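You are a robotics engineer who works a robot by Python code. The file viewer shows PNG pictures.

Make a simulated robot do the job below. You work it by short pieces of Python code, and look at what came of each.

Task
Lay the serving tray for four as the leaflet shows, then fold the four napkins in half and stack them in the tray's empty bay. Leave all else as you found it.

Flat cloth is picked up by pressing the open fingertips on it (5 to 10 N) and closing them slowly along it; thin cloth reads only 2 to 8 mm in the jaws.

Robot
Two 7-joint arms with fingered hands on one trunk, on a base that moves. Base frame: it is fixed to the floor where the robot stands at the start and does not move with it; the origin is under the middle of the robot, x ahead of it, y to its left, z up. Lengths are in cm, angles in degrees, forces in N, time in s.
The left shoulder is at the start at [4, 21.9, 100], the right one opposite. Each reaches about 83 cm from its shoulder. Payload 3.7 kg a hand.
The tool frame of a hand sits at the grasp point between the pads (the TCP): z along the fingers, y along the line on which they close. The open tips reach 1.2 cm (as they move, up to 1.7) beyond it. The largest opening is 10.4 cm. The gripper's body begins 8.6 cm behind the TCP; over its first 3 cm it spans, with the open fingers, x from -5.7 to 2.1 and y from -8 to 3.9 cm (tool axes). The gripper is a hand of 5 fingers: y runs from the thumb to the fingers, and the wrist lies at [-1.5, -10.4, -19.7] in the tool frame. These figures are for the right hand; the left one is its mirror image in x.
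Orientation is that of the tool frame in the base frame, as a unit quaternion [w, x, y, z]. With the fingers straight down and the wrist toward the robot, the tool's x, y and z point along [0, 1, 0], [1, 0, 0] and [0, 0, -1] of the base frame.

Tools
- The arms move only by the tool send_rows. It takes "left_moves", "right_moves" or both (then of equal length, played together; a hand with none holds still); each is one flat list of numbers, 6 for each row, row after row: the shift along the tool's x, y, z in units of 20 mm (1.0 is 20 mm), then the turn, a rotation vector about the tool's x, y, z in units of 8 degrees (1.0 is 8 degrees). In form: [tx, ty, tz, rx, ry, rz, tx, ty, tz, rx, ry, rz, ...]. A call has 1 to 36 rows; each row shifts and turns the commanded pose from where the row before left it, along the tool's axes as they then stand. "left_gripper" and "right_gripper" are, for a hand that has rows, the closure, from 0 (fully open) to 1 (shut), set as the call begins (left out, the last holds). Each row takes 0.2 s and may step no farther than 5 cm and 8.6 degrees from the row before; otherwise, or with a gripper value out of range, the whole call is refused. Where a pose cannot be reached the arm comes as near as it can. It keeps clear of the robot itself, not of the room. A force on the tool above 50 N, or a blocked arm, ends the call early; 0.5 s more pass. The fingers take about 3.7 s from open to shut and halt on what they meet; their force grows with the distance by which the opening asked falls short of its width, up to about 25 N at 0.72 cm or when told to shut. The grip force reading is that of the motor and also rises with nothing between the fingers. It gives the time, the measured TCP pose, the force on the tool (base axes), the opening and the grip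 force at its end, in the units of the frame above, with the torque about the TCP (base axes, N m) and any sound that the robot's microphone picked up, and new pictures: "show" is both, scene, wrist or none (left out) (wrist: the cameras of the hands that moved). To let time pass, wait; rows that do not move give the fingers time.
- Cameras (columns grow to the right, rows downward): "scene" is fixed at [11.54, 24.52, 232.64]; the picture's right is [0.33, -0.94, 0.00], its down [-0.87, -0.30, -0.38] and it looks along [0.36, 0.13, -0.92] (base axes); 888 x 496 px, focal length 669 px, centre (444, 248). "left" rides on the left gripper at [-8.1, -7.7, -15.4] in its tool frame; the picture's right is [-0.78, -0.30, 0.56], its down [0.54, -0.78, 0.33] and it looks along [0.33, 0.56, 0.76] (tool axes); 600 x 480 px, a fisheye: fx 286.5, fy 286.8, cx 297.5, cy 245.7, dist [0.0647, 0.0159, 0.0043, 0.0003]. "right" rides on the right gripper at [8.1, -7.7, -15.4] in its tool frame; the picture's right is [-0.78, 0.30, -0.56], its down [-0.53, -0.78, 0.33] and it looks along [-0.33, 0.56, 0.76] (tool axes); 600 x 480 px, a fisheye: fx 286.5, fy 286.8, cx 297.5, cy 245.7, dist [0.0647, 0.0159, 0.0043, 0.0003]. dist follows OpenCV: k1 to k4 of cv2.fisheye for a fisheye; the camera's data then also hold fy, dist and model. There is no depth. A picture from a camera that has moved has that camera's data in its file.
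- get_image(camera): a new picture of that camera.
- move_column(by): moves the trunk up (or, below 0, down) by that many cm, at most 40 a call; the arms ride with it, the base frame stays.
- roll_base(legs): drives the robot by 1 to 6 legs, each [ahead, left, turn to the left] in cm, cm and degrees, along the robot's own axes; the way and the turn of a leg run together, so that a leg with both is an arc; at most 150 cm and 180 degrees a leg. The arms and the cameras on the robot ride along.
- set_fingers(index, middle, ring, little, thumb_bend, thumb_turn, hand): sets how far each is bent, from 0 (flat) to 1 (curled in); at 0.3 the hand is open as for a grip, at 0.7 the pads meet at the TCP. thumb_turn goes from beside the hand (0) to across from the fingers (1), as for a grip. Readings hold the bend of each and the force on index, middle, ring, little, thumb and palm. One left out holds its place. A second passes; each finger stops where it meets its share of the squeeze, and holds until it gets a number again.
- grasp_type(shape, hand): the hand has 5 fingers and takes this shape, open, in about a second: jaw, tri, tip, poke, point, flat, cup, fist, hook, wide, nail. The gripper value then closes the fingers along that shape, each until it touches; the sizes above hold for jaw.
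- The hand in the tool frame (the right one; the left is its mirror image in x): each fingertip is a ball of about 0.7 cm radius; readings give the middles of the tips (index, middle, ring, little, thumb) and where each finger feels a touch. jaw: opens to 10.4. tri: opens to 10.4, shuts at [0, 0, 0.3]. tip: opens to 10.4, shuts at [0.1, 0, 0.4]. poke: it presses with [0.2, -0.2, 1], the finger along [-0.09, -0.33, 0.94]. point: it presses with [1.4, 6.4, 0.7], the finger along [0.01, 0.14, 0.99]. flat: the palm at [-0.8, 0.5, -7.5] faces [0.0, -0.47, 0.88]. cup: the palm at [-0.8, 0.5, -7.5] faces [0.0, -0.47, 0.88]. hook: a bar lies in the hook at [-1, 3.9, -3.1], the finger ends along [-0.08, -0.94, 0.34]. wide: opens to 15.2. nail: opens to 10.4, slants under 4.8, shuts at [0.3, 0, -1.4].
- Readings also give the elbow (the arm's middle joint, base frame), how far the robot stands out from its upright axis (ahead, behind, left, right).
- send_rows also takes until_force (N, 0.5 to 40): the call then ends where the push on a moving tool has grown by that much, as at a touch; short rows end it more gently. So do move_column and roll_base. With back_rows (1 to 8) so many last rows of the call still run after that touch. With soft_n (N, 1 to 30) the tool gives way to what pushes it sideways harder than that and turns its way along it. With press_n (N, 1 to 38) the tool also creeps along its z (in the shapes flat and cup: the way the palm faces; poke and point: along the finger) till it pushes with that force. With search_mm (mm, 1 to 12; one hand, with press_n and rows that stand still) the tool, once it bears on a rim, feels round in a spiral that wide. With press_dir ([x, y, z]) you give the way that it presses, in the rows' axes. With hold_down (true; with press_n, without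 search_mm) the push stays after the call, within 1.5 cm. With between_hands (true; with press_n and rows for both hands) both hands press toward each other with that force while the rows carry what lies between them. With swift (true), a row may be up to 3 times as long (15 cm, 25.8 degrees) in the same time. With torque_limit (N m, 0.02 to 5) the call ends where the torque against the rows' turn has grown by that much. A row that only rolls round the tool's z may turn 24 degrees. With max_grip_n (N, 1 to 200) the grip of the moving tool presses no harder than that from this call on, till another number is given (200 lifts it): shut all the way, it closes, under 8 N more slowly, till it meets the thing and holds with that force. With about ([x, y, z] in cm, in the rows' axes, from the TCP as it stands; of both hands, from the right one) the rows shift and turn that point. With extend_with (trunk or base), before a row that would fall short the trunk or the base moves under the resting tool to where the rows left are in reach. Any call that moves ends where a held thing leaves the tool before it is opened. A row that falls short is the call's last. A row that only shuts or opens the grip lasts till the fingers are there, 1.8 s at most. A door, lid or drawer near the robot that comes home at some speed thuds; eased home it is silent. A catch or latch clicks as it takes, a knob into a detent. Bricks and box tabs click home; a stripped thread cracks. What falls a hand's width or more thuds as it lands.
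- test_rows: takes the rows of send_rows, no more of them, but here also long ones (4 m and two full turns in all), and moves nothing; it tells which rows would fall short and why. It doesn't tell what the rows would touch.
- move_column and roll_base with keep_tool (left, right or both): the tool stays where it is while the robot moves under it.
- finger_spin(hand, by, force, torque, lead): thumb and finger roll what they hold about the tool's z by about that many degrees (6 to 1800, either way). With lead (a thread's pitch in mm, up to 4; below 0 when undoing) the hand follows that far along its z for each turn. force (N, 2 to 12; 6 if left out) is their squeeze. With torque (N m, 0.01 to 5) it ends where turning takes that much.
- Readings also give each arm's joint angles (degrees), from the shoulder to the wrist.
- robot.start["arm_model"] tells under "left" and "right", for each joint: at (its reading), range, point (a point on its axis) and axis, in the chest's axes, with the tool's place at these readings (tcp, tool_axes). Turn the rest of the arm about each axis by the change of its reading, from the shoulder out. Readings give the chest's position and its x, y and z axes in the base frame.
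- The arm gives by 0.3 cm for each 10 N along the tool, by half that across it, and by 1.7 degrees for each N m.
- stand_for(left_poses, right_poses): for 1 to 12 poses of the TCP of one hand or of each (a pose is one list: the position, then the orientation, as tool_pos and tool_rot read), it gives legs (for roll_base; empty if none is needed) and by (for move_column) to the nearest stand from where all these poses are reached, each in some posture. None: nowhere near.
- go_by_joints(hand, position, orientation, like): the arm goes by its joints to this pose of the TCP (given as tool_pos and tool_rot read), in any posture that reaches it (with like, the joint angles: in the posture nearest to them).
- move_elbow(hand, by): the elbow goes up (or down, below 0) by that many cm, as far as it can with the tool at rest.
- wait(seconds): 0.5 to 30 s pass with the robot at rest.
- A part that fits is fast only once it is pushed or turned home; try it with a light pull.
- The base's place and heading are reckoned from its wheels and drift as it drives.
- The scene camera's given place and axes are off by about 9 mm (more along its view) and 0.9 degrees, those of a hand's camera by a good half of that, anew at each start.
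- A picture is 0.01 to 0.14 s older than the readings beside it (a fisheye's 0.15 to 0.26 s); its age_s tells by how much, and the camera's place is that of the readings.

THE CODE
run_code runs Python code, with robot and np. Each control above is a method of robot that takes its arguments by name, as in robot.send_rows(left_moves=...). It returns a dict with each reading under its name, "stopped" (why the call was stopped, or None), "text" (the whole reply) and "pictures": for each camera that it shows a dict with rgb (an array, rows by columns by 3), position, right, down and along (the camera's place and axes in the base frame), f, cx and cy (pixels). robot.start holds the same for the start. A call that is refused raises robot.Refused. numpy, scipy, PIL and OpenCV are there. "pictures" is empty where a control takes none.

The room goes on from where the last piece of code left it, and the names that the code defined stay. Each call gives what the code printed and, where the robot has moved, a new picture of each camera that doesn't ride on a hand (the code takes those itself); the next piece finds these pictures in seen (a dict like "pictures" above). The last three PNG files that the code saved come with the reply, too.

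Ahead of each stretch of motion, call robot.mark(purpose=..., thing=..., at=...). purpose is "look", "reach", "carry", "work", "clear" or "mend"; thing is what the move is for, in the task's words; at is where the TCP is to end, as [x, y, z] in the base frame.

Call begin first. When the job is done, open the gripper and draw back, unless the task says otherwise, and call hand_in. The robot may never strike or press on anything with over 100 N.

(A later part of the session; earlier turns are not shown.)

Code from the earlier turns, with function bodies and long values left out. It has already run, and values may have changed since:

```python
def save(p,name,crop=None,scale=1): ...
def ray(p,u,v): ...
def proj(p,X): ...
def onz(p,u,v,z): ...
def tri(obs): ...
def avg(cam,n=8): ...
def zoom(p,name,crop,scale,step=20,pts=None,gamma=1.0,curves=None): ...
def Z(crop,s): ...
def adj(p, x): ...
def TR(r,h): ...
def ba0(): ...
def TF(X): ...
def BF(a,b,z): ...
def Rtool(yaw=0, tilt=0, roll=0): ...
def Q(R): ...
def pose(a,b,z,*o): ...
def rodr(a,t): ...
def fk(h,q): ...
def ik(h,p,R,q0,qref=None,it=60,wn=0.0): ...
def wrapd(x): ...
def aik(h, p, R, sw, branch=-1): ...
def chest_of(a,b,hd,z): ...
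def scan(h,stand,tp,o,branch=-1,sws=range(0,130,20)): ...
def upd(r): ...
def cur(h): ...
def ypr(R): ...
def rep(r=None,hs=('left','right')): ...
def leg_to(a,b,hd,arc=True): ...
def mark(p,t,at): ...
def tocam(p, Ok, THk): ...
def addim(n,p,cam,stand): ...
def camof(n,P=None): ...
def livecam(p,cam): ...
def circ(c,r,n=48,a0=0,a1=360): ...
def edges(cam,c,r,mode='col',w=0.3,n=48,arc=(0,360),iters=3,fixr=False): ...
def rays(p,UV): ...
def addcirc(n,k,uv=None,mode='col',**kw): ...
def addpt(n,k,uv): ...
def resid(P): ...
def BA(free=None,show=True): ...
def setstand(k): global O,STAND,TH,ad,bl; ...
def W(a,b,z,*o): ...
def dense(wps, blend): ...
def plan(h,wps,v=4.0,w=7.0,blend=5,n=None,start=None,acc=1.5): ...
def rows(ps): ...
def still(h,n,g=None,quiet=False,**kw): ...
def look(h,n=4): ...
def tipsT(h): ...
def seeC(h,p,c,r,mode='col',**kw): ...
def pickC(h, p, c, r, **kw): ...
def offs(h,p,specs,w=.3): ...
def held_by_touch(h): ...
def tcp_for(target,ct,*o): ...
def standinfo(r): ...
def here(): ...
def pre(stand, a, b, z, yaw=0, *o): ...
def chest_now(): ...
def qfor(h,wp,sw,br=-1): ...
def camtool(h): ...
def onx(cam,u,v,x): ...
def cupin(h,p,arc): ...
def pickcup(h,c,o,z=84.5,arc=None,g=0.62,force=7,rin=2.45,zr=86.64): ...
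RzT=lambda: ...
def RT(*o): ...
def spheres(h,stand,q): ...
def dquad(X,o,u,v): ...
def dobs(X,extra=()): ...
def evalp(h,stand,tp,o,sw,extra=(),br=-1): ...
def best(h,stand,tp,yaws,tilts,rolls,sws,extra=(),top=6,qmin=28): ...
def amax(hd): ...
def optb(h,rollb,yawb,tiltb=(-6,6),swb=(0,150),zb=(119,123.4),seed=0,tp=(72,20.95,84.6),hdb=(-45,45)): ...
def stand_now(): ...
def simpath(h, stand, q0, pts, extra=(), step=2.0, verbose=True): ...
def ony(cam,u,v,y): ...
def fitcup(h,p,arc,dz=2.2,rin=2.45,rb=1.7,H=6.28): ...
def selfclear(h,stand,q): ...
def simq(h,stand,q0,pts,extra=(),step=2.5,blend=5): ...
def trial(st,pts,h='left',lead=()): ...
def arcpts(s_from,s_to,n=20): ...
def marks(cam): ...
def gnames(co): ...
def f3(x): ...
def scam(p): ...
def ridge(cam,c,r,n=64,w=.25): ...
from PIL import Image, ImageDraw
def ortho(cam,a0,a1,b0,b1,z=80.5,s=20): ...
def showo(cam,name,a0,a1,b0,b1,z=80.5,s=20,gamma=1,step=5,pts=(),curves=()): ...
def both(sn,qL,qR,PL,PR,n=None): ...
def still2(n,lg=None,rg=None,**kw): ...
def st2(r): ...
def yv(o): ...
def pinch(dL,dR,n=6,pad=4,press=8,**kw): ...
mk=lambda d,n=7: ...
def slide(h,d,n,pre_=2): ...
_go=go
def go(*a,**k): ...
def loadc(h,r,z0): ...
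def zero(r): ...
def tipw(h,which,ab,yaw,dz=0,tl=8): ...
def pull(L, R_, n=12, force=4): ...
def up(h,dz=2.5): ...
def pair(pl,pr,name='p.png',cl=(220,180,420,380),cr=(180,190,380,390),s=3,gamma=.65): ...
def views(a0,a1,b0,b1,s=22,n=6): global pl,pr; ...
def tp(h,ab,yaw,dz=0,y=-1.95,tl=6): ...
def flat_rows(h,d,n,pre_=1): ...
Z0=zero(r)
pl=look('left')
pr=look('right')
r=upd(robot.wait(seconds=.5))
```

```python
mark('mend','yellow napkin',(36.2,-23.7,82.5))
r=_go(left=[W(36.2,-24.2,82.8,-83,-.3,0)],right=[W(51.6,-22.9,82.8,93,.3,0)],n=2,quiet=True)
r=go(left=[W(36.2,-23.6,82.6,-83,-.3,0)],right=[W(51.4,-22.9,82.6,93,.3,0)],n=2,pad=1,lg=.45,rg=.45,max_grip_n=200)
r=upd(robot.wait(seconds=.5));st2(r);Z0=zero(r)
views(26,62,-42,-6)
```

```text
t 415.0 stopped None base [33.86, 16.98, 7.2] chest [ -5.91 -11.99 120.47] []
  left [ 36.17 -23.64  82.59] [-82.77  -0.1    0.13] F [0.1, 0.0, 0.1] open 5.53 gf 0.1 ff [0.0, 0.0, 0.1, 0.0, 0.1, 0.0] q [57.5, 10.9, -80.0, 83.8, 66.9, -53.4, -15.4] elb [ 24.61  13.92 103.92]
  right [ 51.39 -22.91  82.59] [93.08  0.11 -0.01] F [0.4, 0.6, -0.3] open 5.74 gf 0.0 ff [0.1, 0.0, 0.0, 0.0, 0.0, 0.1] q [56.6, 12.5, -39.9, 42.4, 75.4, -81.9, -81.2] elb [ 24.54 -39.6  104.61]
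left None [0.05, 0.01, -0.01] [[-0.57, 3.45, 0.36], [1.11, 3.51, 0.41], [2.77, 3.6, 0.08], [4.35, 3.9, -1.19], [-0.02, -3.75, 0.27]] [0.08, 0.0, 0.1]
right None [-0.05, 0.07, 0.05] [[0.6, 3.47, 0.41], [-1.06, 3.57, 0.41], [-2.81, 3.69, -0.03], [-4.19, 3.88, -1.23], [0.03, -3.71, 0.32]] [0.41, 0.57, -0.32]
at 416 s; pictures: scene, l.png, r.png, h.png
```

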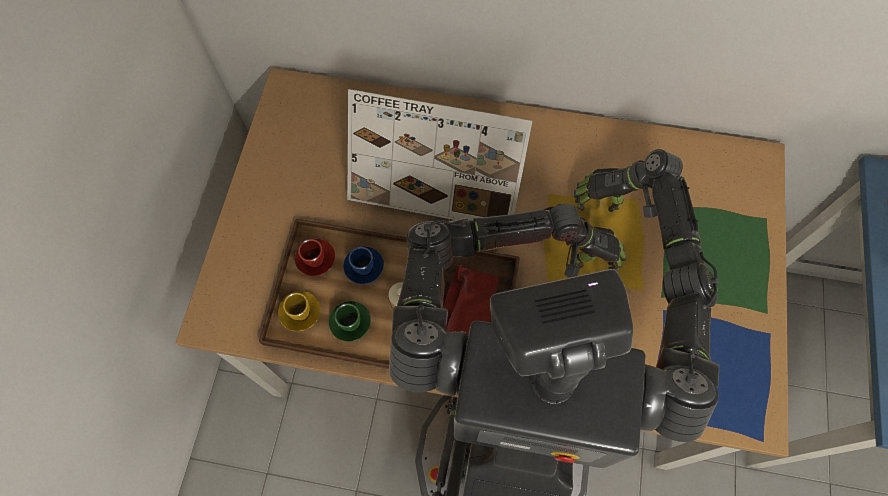

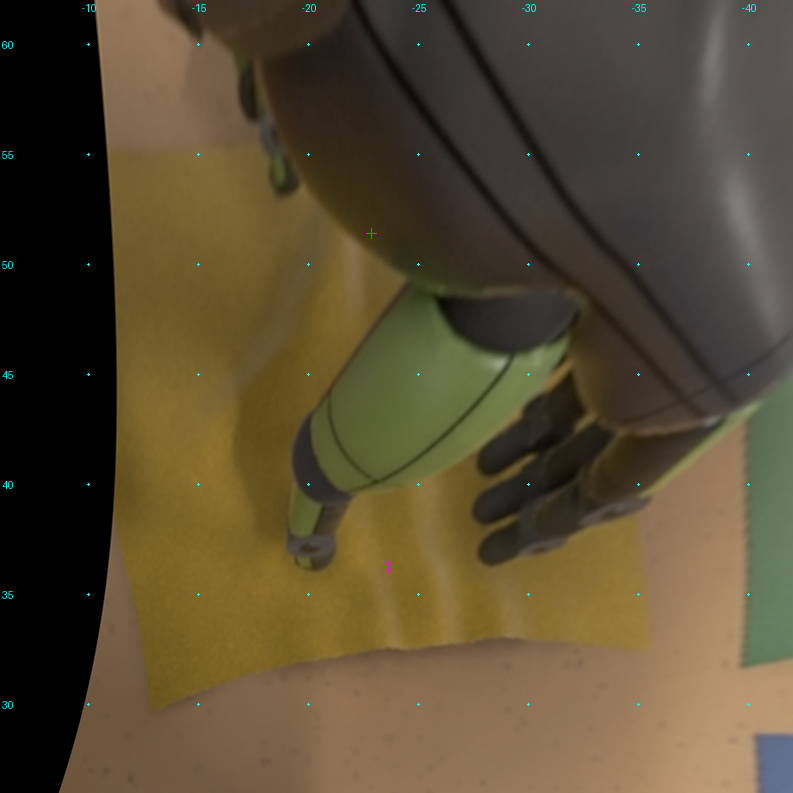

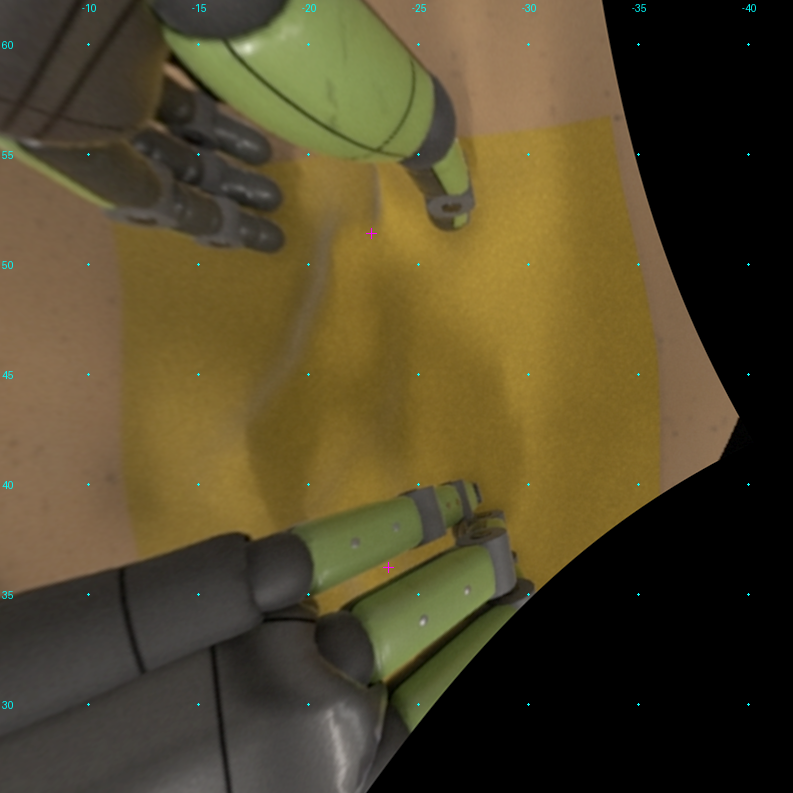

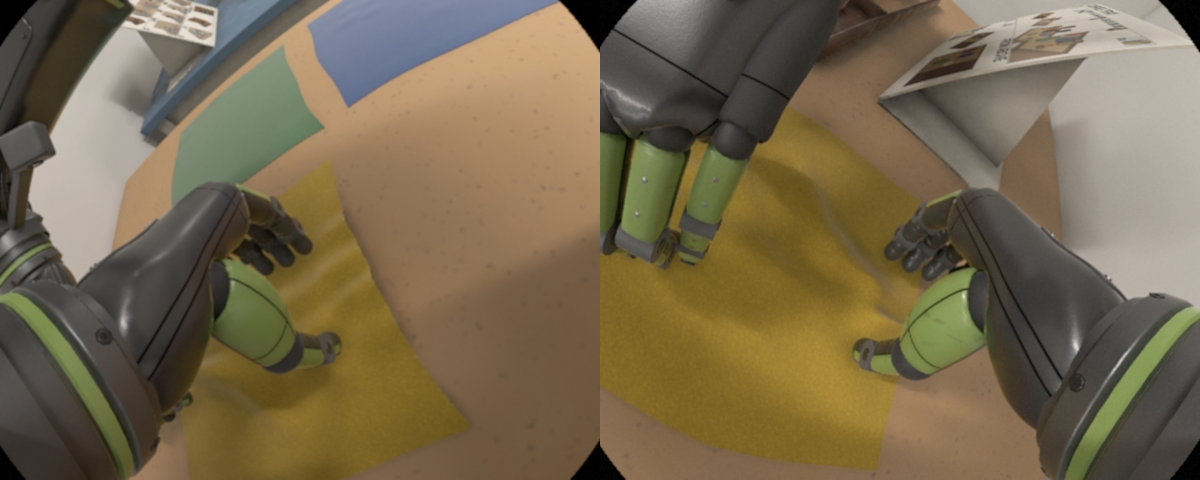

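```python
mark('reach','yellow napkin',(36,-23.7,81.3))
r=go(left=[W(36.0,-23.7,81.35,-83,-.5,0)],right=[W(52.2,-22.9,82,93,.2,0),W(52.2,-22.9,81.27,93,.2,0)],n=3,quiet=True)
mark('work','yellow napkin',(36,-23.7,81.3))
r=still2(3,press_n=6,max_grip_n=7.5);st2(r)
for h in('left','right'): print(h,loadc(h,r,Z0))
pl=look('left');pr=look('right');pair(pl,pr)
```

```text
t 417.4 stopped None base [33.86, 16.98, 7.2] chest [ -6.06 -11.93 120.48] []
  left [ 35.98 -23.7   81.32] [-82.88  -0.26  -0.2 ] F [-0.3, 0.4, 5.9] open 5.6 gf 0.1 ff [0.0, 0.0, 0.0, 0.0, 0.2, 0.0] q [56.3, 10.3, -80.4, 81.9, 67.0, -52.3, -16.9] elb [ 24.26  13.68 103.29]
  right [ 52.22 -22.88  81.22] [93.08  0.32 -0.26] F [0.5, 0.7, 4.7] open 5.67 gf 0.0 ff [0.1, 0.0, 0.0, 0.1, 0.0, 0.0] q [59.0, 9.4, -39.7, 32.6, 75.4, -80.1, -87.1] elb [ 25.36 -37.89 105.6 ]
left None [0.01, 0.02, -0.03] [[-0.57, 3.45, 0.36], [1.11, 3.51, 0.41], [2.77, 3.6, 0.08], [4.35, 3.9, -1.19], [-0.02, -3.75, 0.27]] [0.06, -0.08, 3.75]
right None [0.05, 0.03, 0.03] [[0.6, 3.47, 0.41], [-1.06, 3.57, 0.41], [-2.81, 3.69, -0.03], [-4.19, 3.88, -1.23], [0.03, -3.71, 0.32]] [0.16, 0.68, 4.43]
left (np.float64(0.7348115804415468), array([-0.19, -0.59, -5.8 ]))
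right (np.float64(1.7752590269362734), array([-0.16,  0.21, -5.  ]))
at 417 s; pictures: scene, p.png
```

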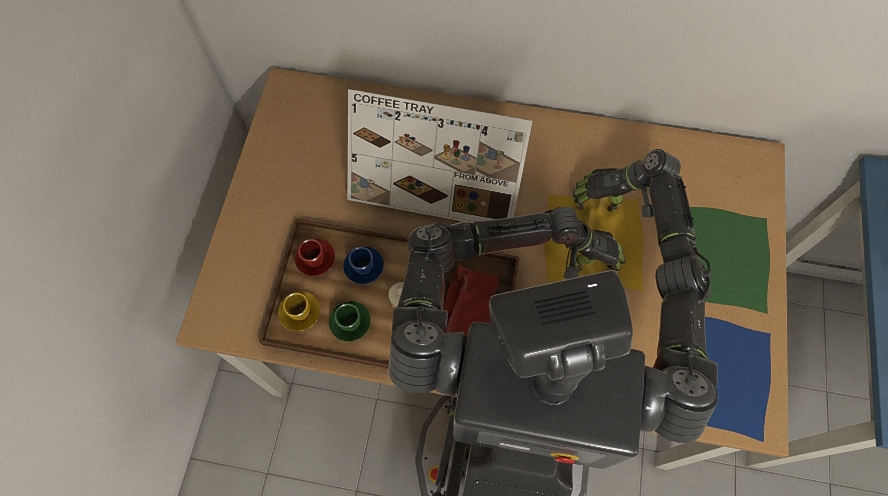

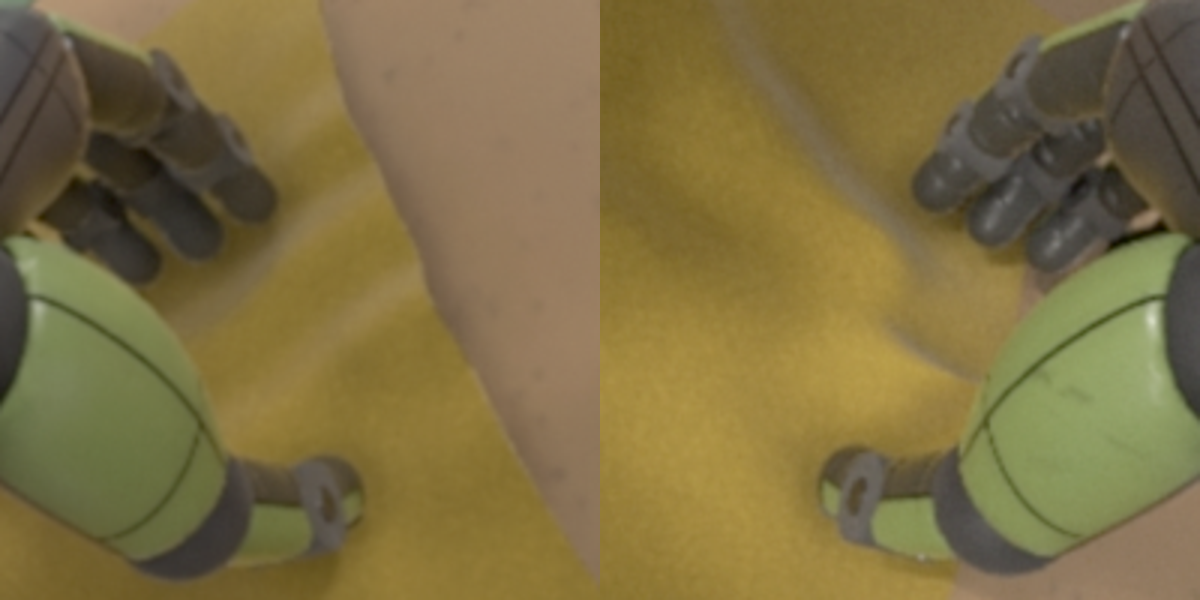

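```python
r=upd(robot.send_rows(left_moves=[0,0,0,-.1/8,0,0]+[0.]*18,right_moves=[0,0,0,-.22/8,0,0]+[0.]*18,left_gripper=.67,right_gripper=.67,press_n=6,max_grip_n=7.5));rep(r);st2(r)
for h in('left','right'): print(h,loadc(h,r,Z0))
r=upd(robot.wait(seconds=.6));rep(r);st2(r)
views(26,62,-42,-6);pair(pl,pr,name='h.png')
```

```text
t 418.7 stopped None base [33.86, 16.97, 7.2] chest [ -6.09 -12.06 120.46] []
  left [ 35.94 -23.95  81.26] [-82.88  -0.03  -0.23] F [0.6, -2.7, 4.3] open 3.36 gf 4.1 ff [0.0, 0.0, 0.0, 0.0, 0.0, 0.1] q [56.3, 10.2, -80.3, 81.8, 67.1, -52.1, -17.0] elb [ 24.24  13.55 103.31]
  right [ 52.28 -23.21  81.22] [92.97  0.44 -0.27] F [1.0, -2.1, 4.0] open 3.46 gf 6.6 ff [0.1, 0.1, 0.0, 0.1, 0.1, 0.0] q [59.1, 9.5, -39.5, 32.2, 75.4, -80.1, -87.3] elb [ 25.46 -37.9  105.72]
left None [-0.1, -0.02, 0.0] [[-0.6, 2.03, 0.31], [1.13, 2.65, 0.27], [2.77, 1.99, -0.02], [4.28, 2.26, -1.27], [-0.14, -1.51, 0.12]] [0.56, -1.47, 5.05]
right None [-0.19, 0.06, 0.07] [[0.49, 2.06, 0.2], [-1.13, 2.5, 0.29], [-2.79, 2.12, -0.05], [-4.29, 2.34, -1.19], [-0.02, -2.23, 0.24]] [0.47, -2.21, 6.8]
left (np.float64(2.9387224381175248), array([-0.09,  2.67, -4.2 ]))
right (np.float64(-2.5574673332180278), array([-0.14, -2.63, -4.32]))
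t 419.4 stopped None base [33.86, 16.99, 7.3] chest [ -6.07 -11.96 120.49] []
  left [ 35.97 -23.83  81.34] [-82.88   0.07  -0.36] F [-0.1, -1.4, 6.2] open 2.87 gf 0.7 ff [0.0, 0.1, 0.0, 0.0, 0.2, 0.1] q [56.3, 10.2, -80.3, 81.8, 67.3, -52.1, -17.1] elb [ 24.24  13.55 103.31]
  right [ 52.24 -22.84  81.18] [92.97  0.79 -0.19] F [-0.6, 1.2, 5.7] open 2.83 gf 0.8 ff [0.0, 0.1, 0.0, 0.0, 0.3, 0.1] q [59.0, 9.3, -39.4, 32.1, 75.7, -80.0, -87.6] elb [ 25.38 -37.8  105.59]
left None [-0.13, 0.05, -0.01] [[-0.68, 2.12, 0.42], [1.1, 2.17, 0.4], [2.8, 1.71, 0.01], [4.21, 1.93, -1.19], [0.02, -2.0, 0.26]] [-0.19, -1.64, 6.06]
right [None, None, None, None, [0.48, -1.91, 1.04]] [-0.16, 0.03, 0.02] [[0.57, 2.03, 0.42], [-1.12, 2.22, 0.28], [-2.72, 1.8, -0.03], [-4.36, 1.99, -1.19], [0.16, -1.73, 0.24]] [0.33, -0.03, 4.46]
at 419 s; pictures: scene, l.png, r.png, h.png
```

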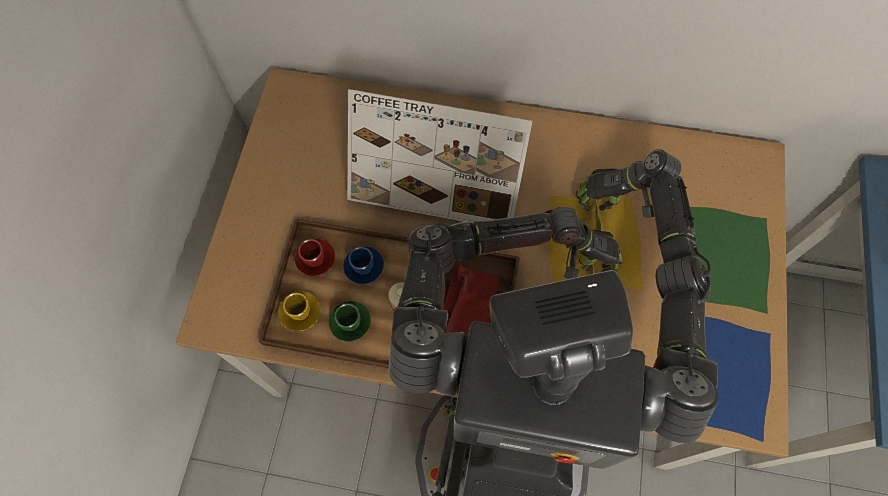

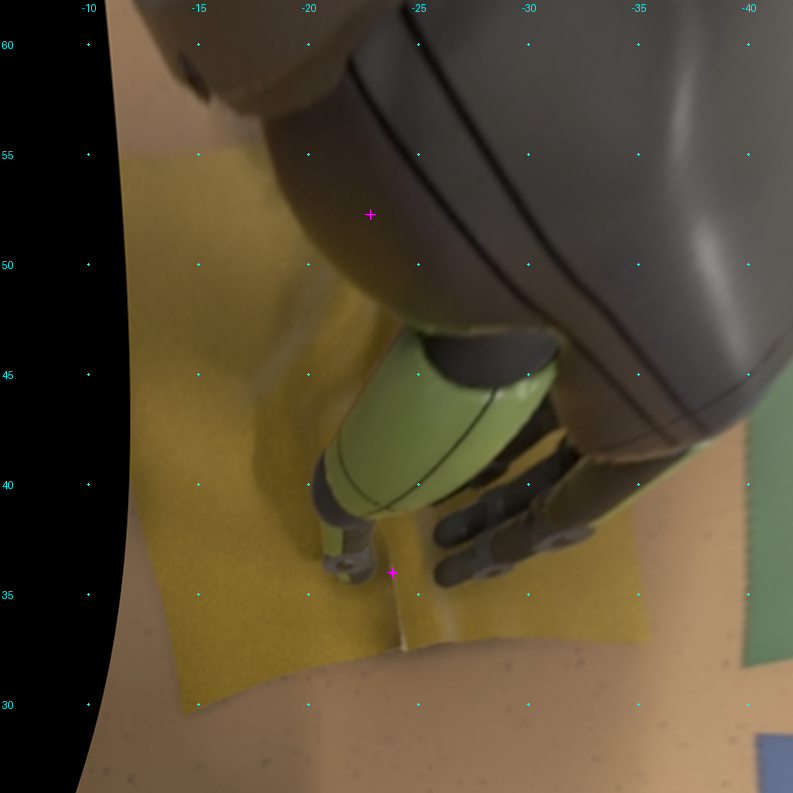

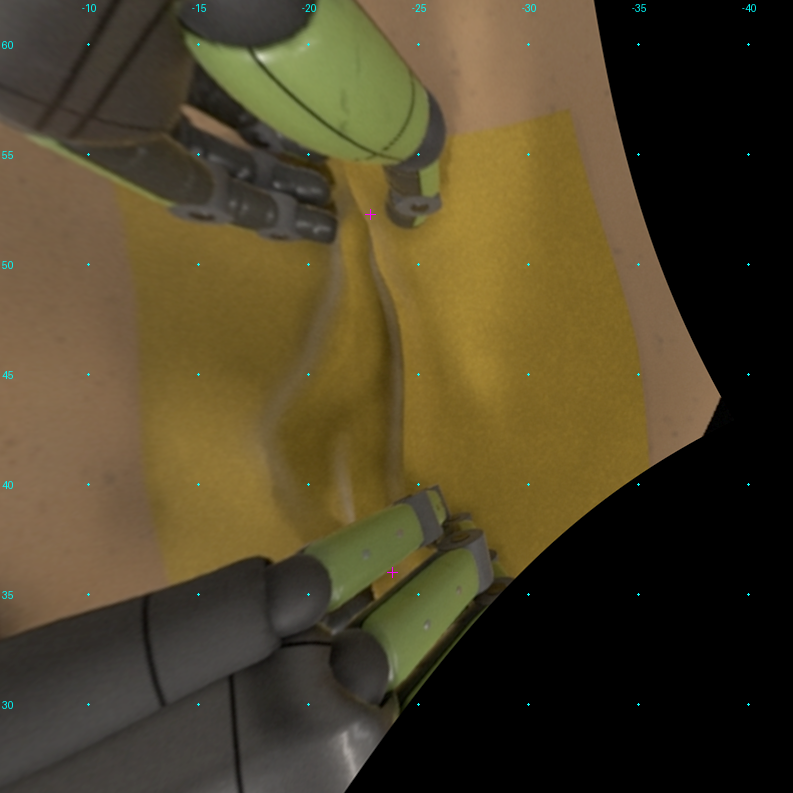

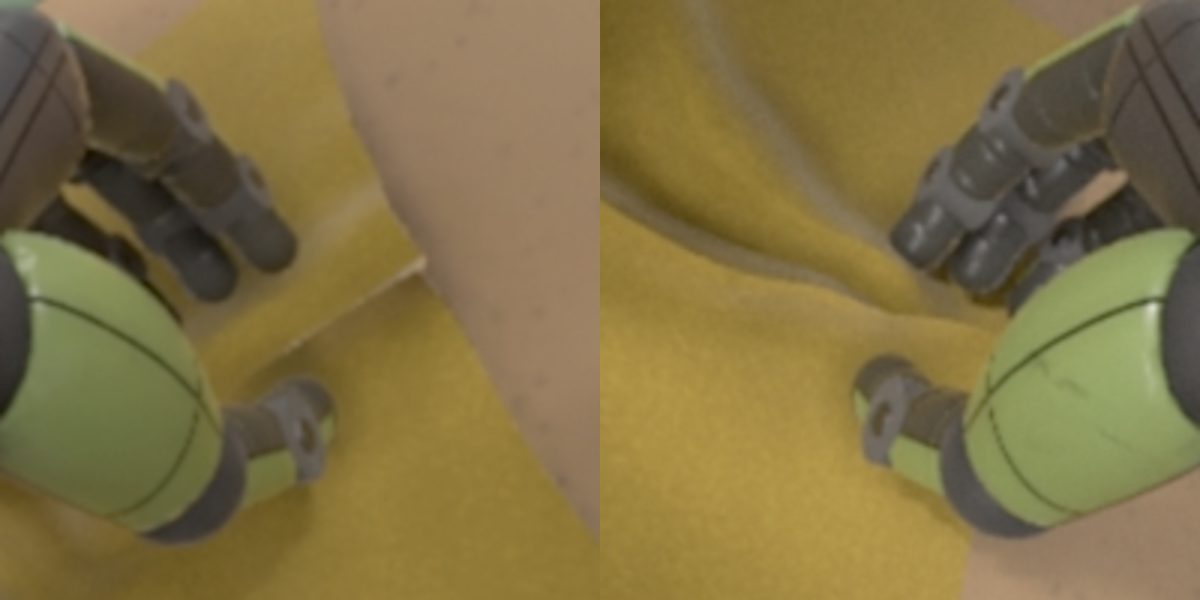

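```python
r=upd(robot.send_rows(left_moves=[0.]*24,right_moves=[0.]*24,left_gripper=.86,right_gripper=.86,press_n=6,max_grip_n=7.5));rep(r);st2(r)
for h in('left','right'): print(h,loadc(h,r,Z0))
r=upd(robot.wait(seconds=.6));rep(r);st2(r)
views(26,62,-42,-6);pair(pl,pr,name='h.png',cl=(250,200,410,360),cr=(200,200,360,360),s=4)
```

```text
t 420.7 stopped None base [33.86, 16.98, 7.3] chest [ -6.05 -11.94 120.49] []
  left [ 35.97 -23.82  81.25] [-82.77  -0.04  -0.34] F [0.0, -2.3, 4.8] open 1.93 gf 7.2 ff [0.0, 0.0, 0.0, 0.0, 0.1, 0.0] q [56.3, 10.2, -80.3, 81.7, 67.2, -52.2, -17.0] elb [ 24.24  13.55 103.31]
  right [ 52.23 -22.76  81.11] [93.08  1.14 -0.1 ] F [-0.5, 2.3, 5.1] open 2.06 gf 7.4 ff [0.4, 0.0, 0.1, 0.0, 0.0, 0.0] q [59.1, 9.1, -39.3, 31.5, 75.9, -79.9, -88.0] elb [ 25.4  -37.73 105.71]
left None [-0.06, 0.01, 0.02] [[-0.58, 1.44, 0.28], [1.15, 1.56, 0.31], [2.77, 1.28, 0.05], [4.33, 1.44, -1.2], [-0.06, -0.78, 0.01]] [0.32, -2.46, 4.81]
right [[0.87, 1.42, 1.08], None, None, None, None] [0.03, 0.06, 0.05] [[0.6, 1.39, 0.24], [-1.02, 1.62, 0.31], [-2.69, 1.31, 0.06], [-4.32, 1.44, -1.14], [0.11, -0.8, -0.02]] [-0.05, 0.96, 5.18]
left (np.float64(1.7719138606998601), array([-0.58,  2.13, -4.7 ]))
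right (np.float64(1.015000610227912), array([ 0.55,  2.04, -5.36]))
t 421.3 stopped None base [33.86, 16.98, 7.2] chest [ -6.05 -11.96 120.49] []
  left [ 36.   -23.86  81.29] [-82.77  -0.04  -0.34] F [1.0, -2.0, 5.1] open 1.44 gf 3.1 ff [0.0, 0.0, 0.1, 0.0, 0.1, 0.0] q [56.3, 10.1, -80.3, 81.7, 67.2, -52.2, -17.0] elb [ 24.24  13.55 103.31]
  right [ 52.24 -22.77  81.12] [93.2   1.13 -0.22] F [-0.3, 2.2, 6.3] open 1.96 gf 7.3 ff [0.8, 0.0, 0.1, 0.0, 0.1, 0.1] q [59.1, 9.1, -39.3, 31.6, 75.8, -79.9, -87.9] elb [ 25.4  -37.73 105.71]
left None [-0.07, -0.01, 0.02] [[-0.61, 1.37, 0.38], [1.04, 1.4, 0.35], [2.85, 1.04, 0.04], [4.28, 1.19, -1.18], [-0.15, -0.72, 0.02]] [0.58, -2.29, 5.18]
right [[1.08, 1.45, 1.04], None, None, None, None] [0.03, 0.1, 0.04] [[0.6, 1.39, 0.24], [-1.02, 1.62, 0.31], [-2.69, 1.31, 0.06], [-4.38, 1.4, -1.27], [0.11, -0.8, -0.02]] [-0.28, 2.13, 5.4]
at 422 s; pictures: scene, l.png, r.png, h.png
```

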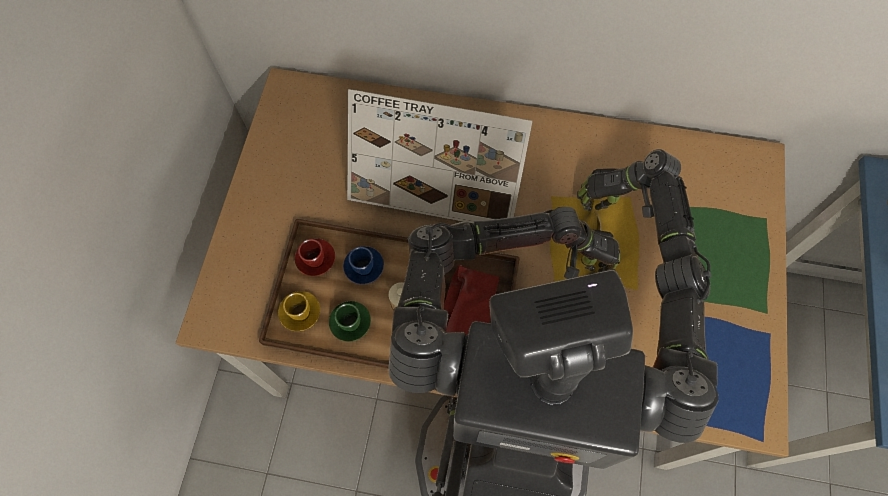

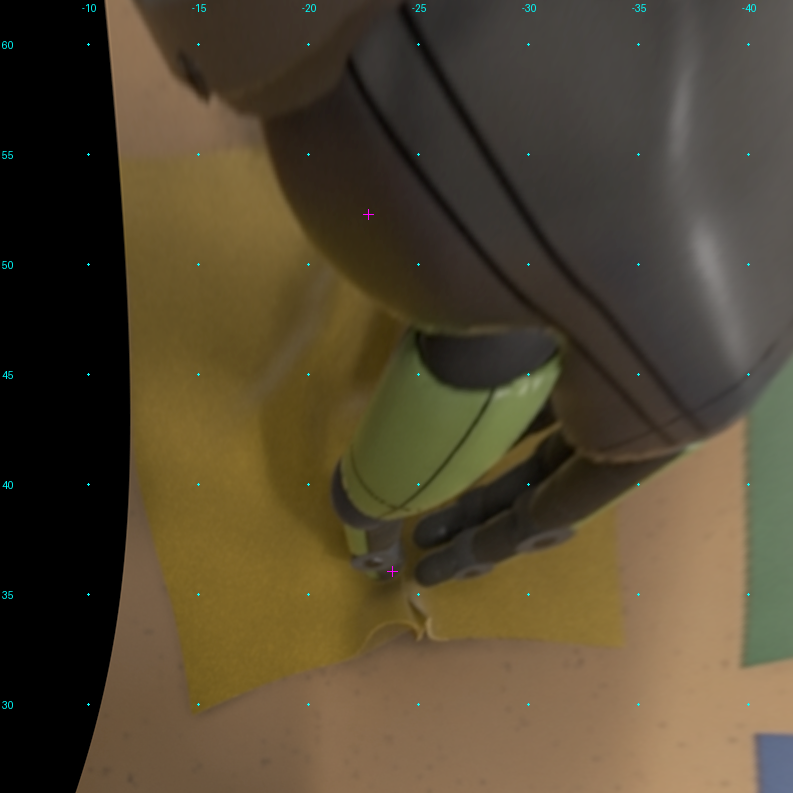

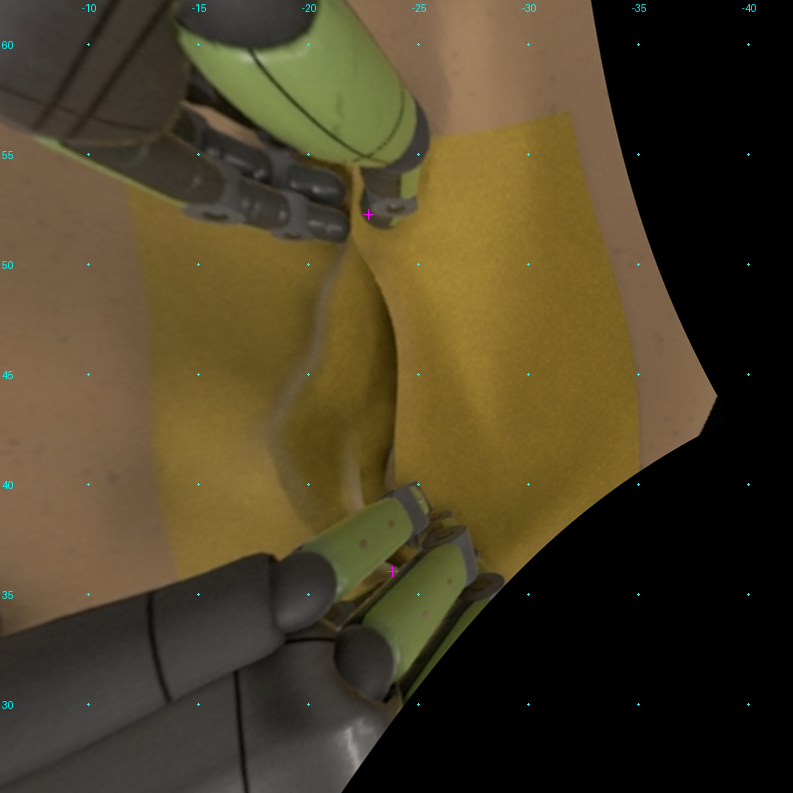

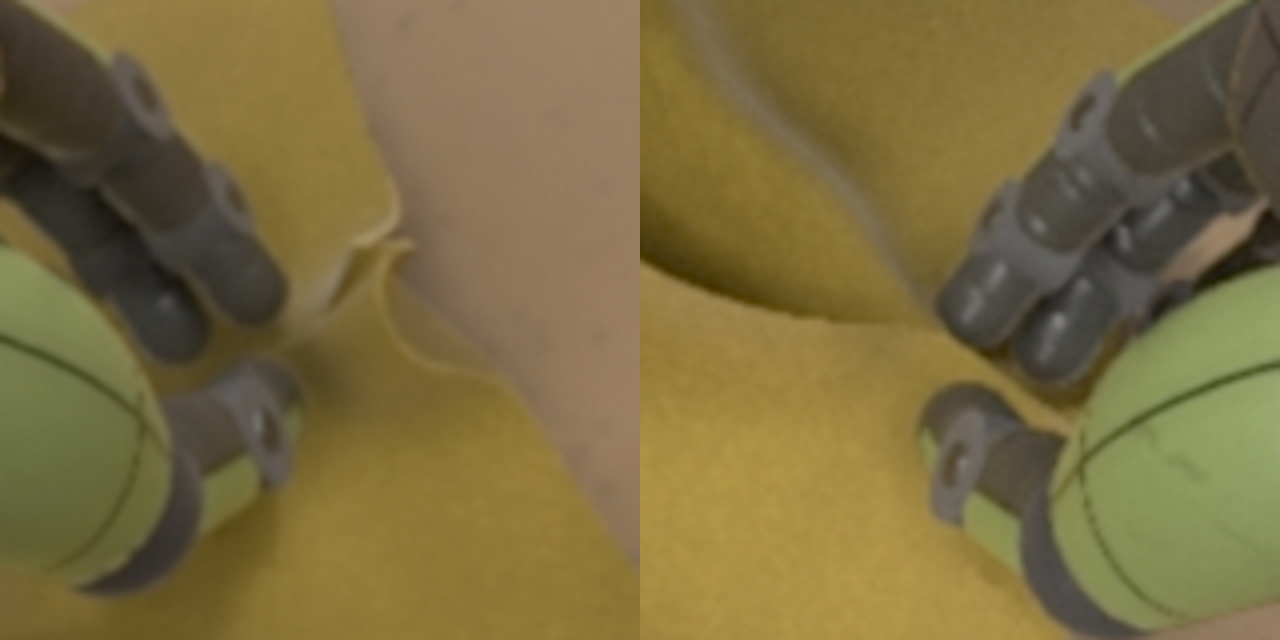

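```python
tl=[0,0,0,-3/8,0,0]*2
r=upd(robot.send_rows(left_moves=tl+[0.]*6,right_moves=tl+[0.]*6,press_n=5,max_grip_n=7.5));rep(r);st2(r)
for h in('left','right'): print(h,loadc(h,r,Z0))
pl=look('left');pr=look('right');pair(pl,pr,name='h.png',cl=(250,200,410,360),cr=(200,200,360,360),s=4)
```

```text
t 422.9 stopped None base [33.86, 16.98, 7.2] chest [ -6.09 -11.94 120.49] []
  left [ 36.02 -23.69  81.42] [-82.75   5.66  -0.03] F [-0.6, 0.9, 8.7] open 0.88 gf 0.6 ff [0.0, 0.0, 0.0, 0.0, 8.6, 0.0] q [53.7, 13.2, -78.6, 83.9, 68.4, -47.2, -20.4] elb [ 23.26  15.21 102.29]
  right [ 52.24 -22.95  81.17] [92.99  6.55 -0.13] F [0.7, 0.1, 5.7] open 1.44 gf 3.0 ff [0.1, 0.0, 0.0, 0.0, 0.1, 0.1] q [59.6, 8.9, -36.0, 26.3, 79.4, -80.7, -93.7] elb [ 25.59 -37.65 106.  ]
left [None, None, None, None, [-0.3, -1.39, 1.18]] [0.17, 0.1, -0.02] [[-0.56, 1.28, 0.34], [1.13, 1.29, 0.39], [2.9, 0.71, -0.05], [4.32, 0.91, -1.17], [-0.02, -0.98, 0.33]] None
right None [-0.12, 0.05, 0.04] [[0.57, 1.2, 0.23], [-1.09, 1.33, 0.26], [-2.66, 0.99, -0.05], [-4.3, 1.13, -1.21], [0.03, -0.71, 0.17]] None
left (np.float64(-1.5677639025259926), array([-0.33, -0.27, -8.67]))
right (np.float64(-1.249596879219565), array([-0.24,  0.24, -6.01]))
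at 423 s; pictures: scene, h.png
```

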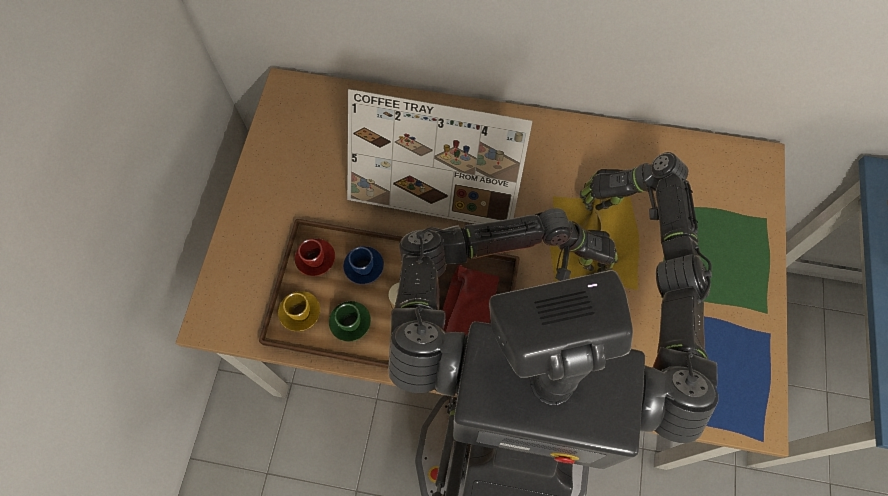

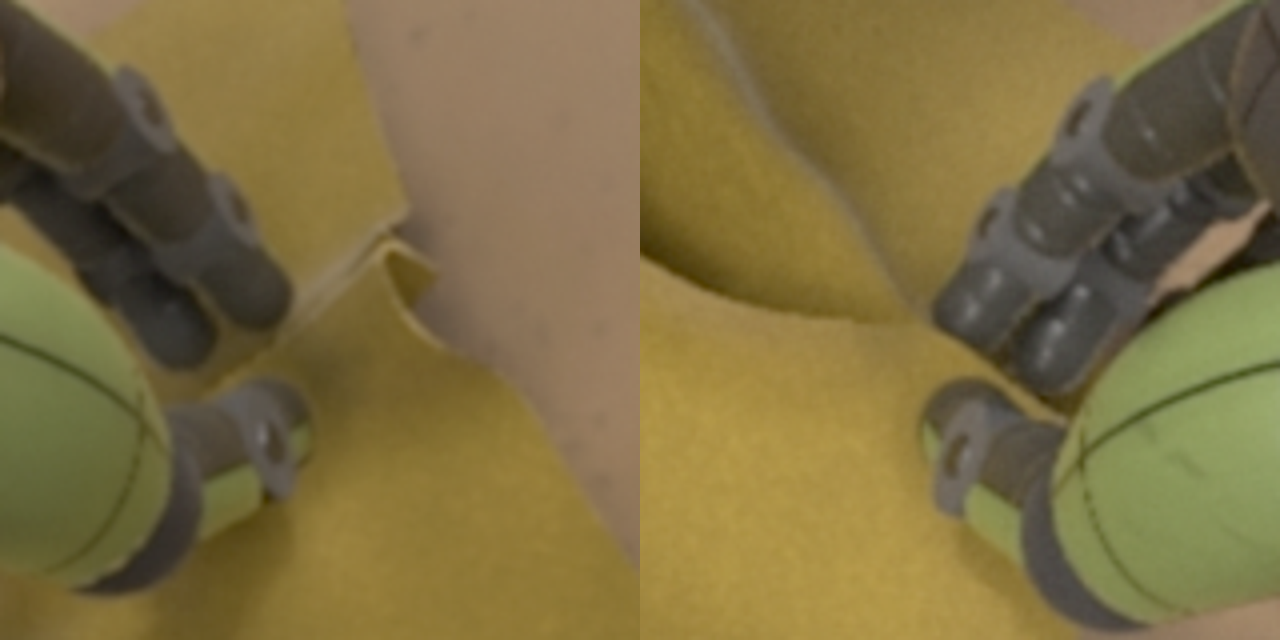

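```python
r=upd(robot.send_rows(left_moves=[0,0,0,2/8,0,0]+[0.]*12,right_moves=[0,0,0,1/8,0,0]+[0.]*12,left_gripper=1,right_gripper=1,press_n=4,max_grip_n=7.5));rep(r);st2(r)
r=upd(robot.wait(seconds=.6));rep(r);st2(r)
pl=look('left');pr=look('right');pair(pl,pr,name='h.png',cl=(250,200,410,360),cr=(200,200,360,360),s=4)
```

```text
t 424.1 stopped None base [33.86, 16.98, 7.2] chest [ -5.97 -11.96 120.49] []
  left [ 35.97 -23.63  81.25] [-83.1    3.54  -0.33] F [0.4, -0.1, 1.0] open 0.28 gf 7.8 ff [0.0, 0.0, 0.1, 0.0, 0.0, 0.0] q [54.5, 12.3, -79.1, 83.3, 68.2, -49.0, -19.7] elb [ 23.6   14.76 102.59]
  right [ 52.3  -22.91  81.17] [92.98  5.62 -0.16] F [0.8, 0.7, 3.8] open 0.88 gf 7.7 ff [0.1, 0.0, 0.0, 0.0, 0.0, 0.0] q [59.0, 9.3, -36.5, 28.7, 78.7, -80.5, -92.0] elb [ 25.45 -37.91 105.7 ]
left None [0.05, 0.01, 0.0] [[-0.65, 0.74, 0.36], [1.13, 0.68, 0.28], [2.85, 0.35, 0.0], [4.29, 0.58, -1.18], [0.01, -0.27, 0.12]] [0.22, 0.41, 1.62]
right None [-0.09, 0.07, 0.03] [[0.7, 1.04, 0.36], [-1.09, 1.09, 0.28], [-2.72, 0.72, 0.0], [-4.21, 0.95, -1.18], [0.15, -0.62, 0.16]] [0.04, -0.18, 4.65]
t 424.8 stopped None base [33.86, 16.98, 7.2] chest [ -6.   -11.96 120.49] []
  left [ 35.9  -23.62  81.27] [-83.1    3.54  -0.33] F [-0.3, 0.2, 1.2] open 0.07 gf 7.5 ff [0.1, 0.0, 0.0, 0.0, 0.0, 0.0] q [54.5, 12.3, -79.1, 83.4, 68.2, -49.1, -19.7] elb [ 23.6   14.76 102.59]
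  right [ 52.26 -22.91  81.17] [92.98  5.62 -0.16] F [1.0, 0.7, 3.5] open 0.88 gf 7.4 ff [0.0, 0.0, 0.0, 0.1, 0.2, 0.0] q [58.9, 9.3, -36.4, 28.8, 78.7, -80.5, -92.0] elb [ 25.38 -37.9  105.7 ]
left None [0.03, 0.05, -0.03] [[-0.56, 0.7, 0.35], [1.13, 0.68, 0.28], [2.84, 0.33, 0.02], [4.32, 0.53, -1.23], [0.01, -0.27, 0.12]] [0.19, -0.09, 0.99]
right None [-0.08, 0.06, 0.03] [[0.7, 1.04, 0.36], [-1.07, 0.99, 0.38], [-2.72, 0.72, 0.0], [-4.29, 0.75, -1.17], [0.15, -0.48, 0.1]] [0.91, 0.72, 3.52]
at 425 s; pictures: scene, h.png
```

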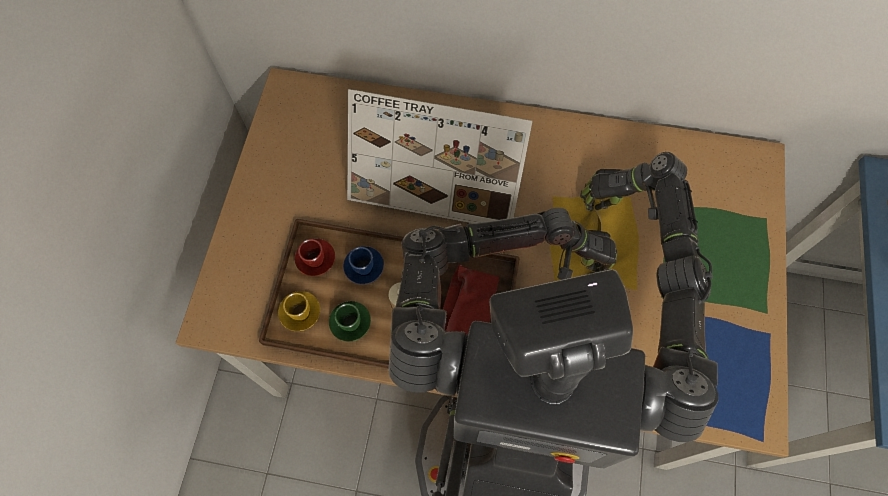

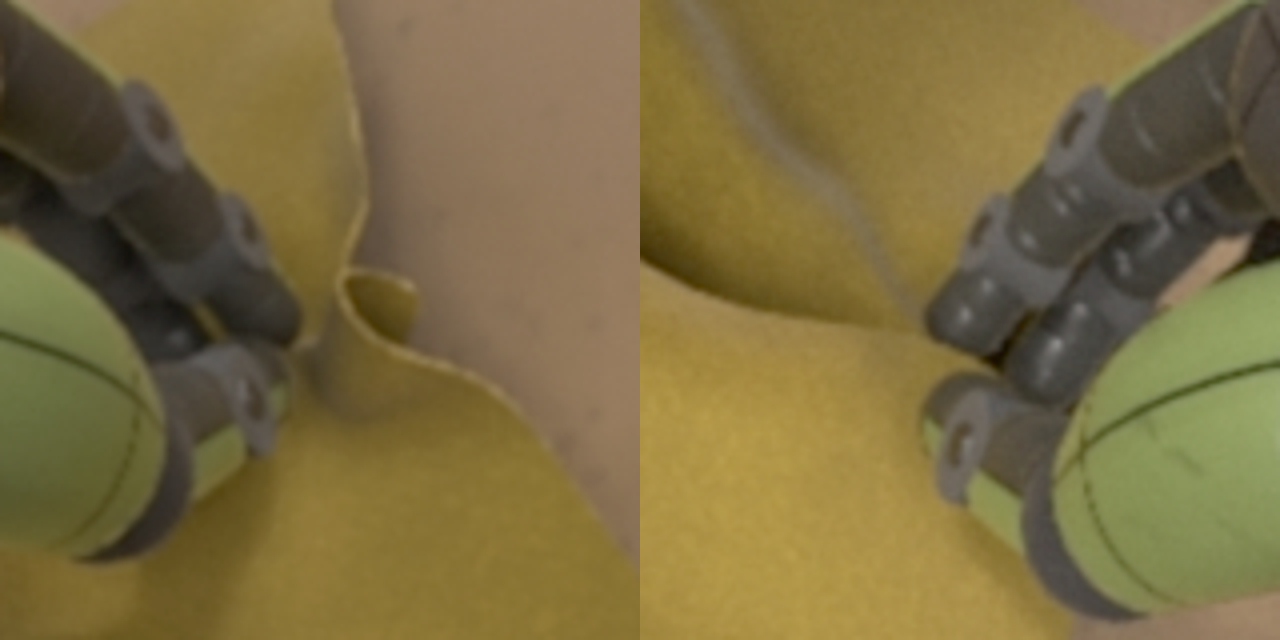

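```python
mark('carry','yellow napkin',(36,-23.6,83))
r=_go(left=[up('left',1.5)],right=[up('right',1.5)],n=5,acc=.3);st2(r)
pl=look('left');pr=look('right');pair(pl,pr,name='p.png',cl=(250,200,410,360),cr=(200,200,360,360),s=4)
Image.fromarray(np.hstack([(255*(np.asarray(p['rgb'])/255.)**.8).astype(np.uint8) for p in (pl,pr)])).save('h.png')
```

```text
t 426.1 stopped stopped in row 5 (left hand): the held thing left the tool; the commanded pose is now the measured one base [33.86, 16.98, 7.2] chest [ -5.93 -11.98 120.49] []
  left [ 36.   -23.62  82.55] [-83.1    3.54  -0.33] F [-0.1, 0.1, -0.2] open 0.1 gf 7.6 ff [0.1, 0.0, 0.1, 0.0, 0.1, 0.0] q [55.5, 12.7, -78.5, 85.0, 68.2, -50.4, -18.3] elb [ 23.82  14.94 103.1 ]
  right [ 52.18 -22.92  82.39] [93.09  5.52 -0.04] F [0.3, 0.5, -0.6] open 0.73 gf 7.0 ff [0.0, 0.0, 0.0, 0.0, 0.0, 0.0] q [58.2, 10.7, -36.3, 33.6, 78.4, -81.9, -88.7] elb [ 25.17 -38.66 105.4 ]
left None [0.0, 0.0, -0.01] [[-0.6, 0.6, 0.31], [1.17, 0.63, 0.33], [2.81, 0.24, 0.0], [4.32, 0.53, -1.23], [0.08, -0.14, 0.14]] None
right None [-0.03, 0.06, 0.04] [[0.5, 0.85, 0.35], [-1.08, 0.89, 0.28], [-2.66, 0.6, -0.03], [-4.29, 0.75, -1.17], [-0.07, -0.37, 0.05]] None
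at 426 s; pictures: scene, p.png, h.png
```

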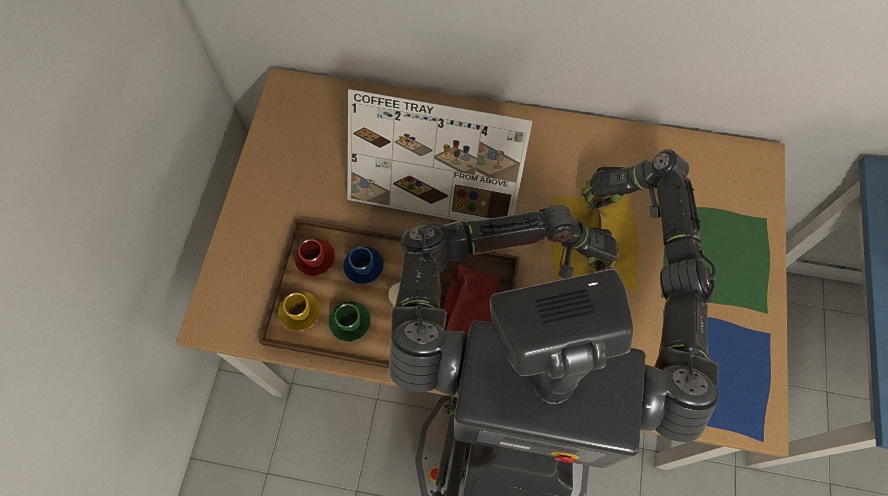

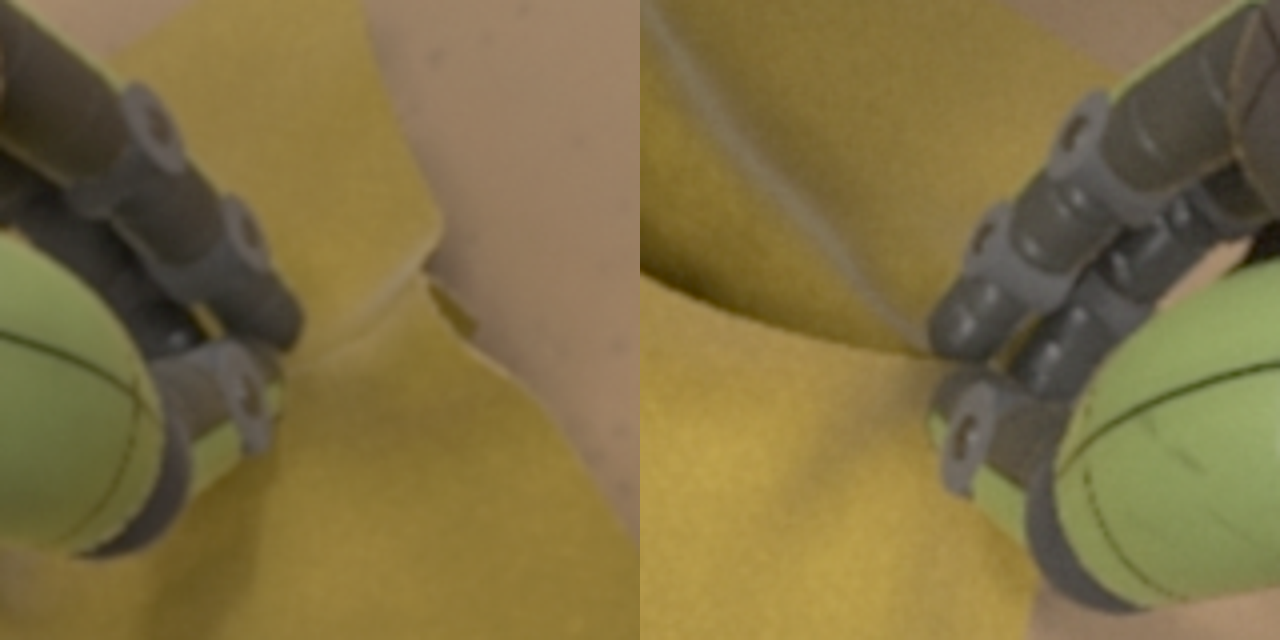

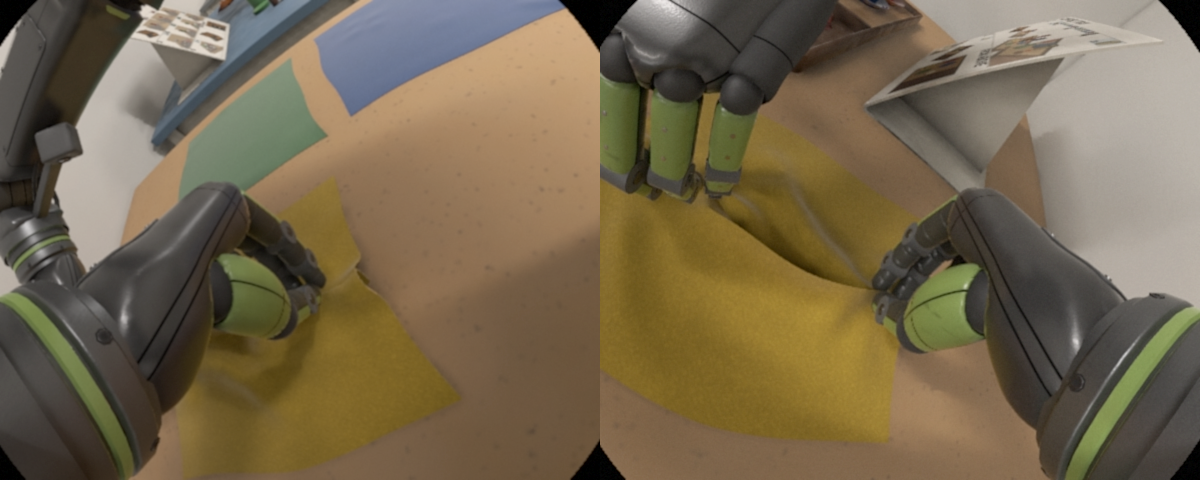

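```python
mark('mend','yellow napkin',(36,-23.7,83.3))
r=go(left=[W(36,-23.7,83.4,-83,1,0)],lg=.5,n=2,pad=1);r=upd(robot.wait(seconds=.5));st2(r);ZL=zero(r)
views(26,62,-42,-6);pair(pl,pr,name='h.png',cl=(250,200,410,360),cr=(60,160,220,320),s=4)
```

```text
t 427.3 stopped None base [33.86, 16.98, 7.2] chest [ -5.93 -11.98 120.49] []
  left [ 36.04 -23.67  83.35] [-83.     1.27  -0.04] F [0.1, 0.1, -0.1] open 5.14 gf 0.1 ff [0.0, 0.0, 0.1, 0.0, 0.1, 0.0] q [57.2, 11.7, -78.9, 85.2, 67.5, -53.2, -15.9] elb [ 24.45  14.45 103.8 ]
left None [0.01, 0.03, -0.01] [[-0.64, 3.31, 0.45], [1.08, 3.31, 0.36], [2.77, 3.24, -0.09], [4.31, 3.62, -1.24], [-0.05, -3.39, 0.31]] [-0.01, 0.06, -0.1]
right None [-0.04, 0.05, 0.04] [[0.59, 0.94, 0.38], [-1.12, 0.62, 0.29], [-2.77, 0.41, 0.04], [-4.16, 0.58, -1.22], [-0.01, -0.29, 0.13]] [0.25, 0.53, -0.48]
at 428 s; pictures: scene, l.png, r.png, h.png
```

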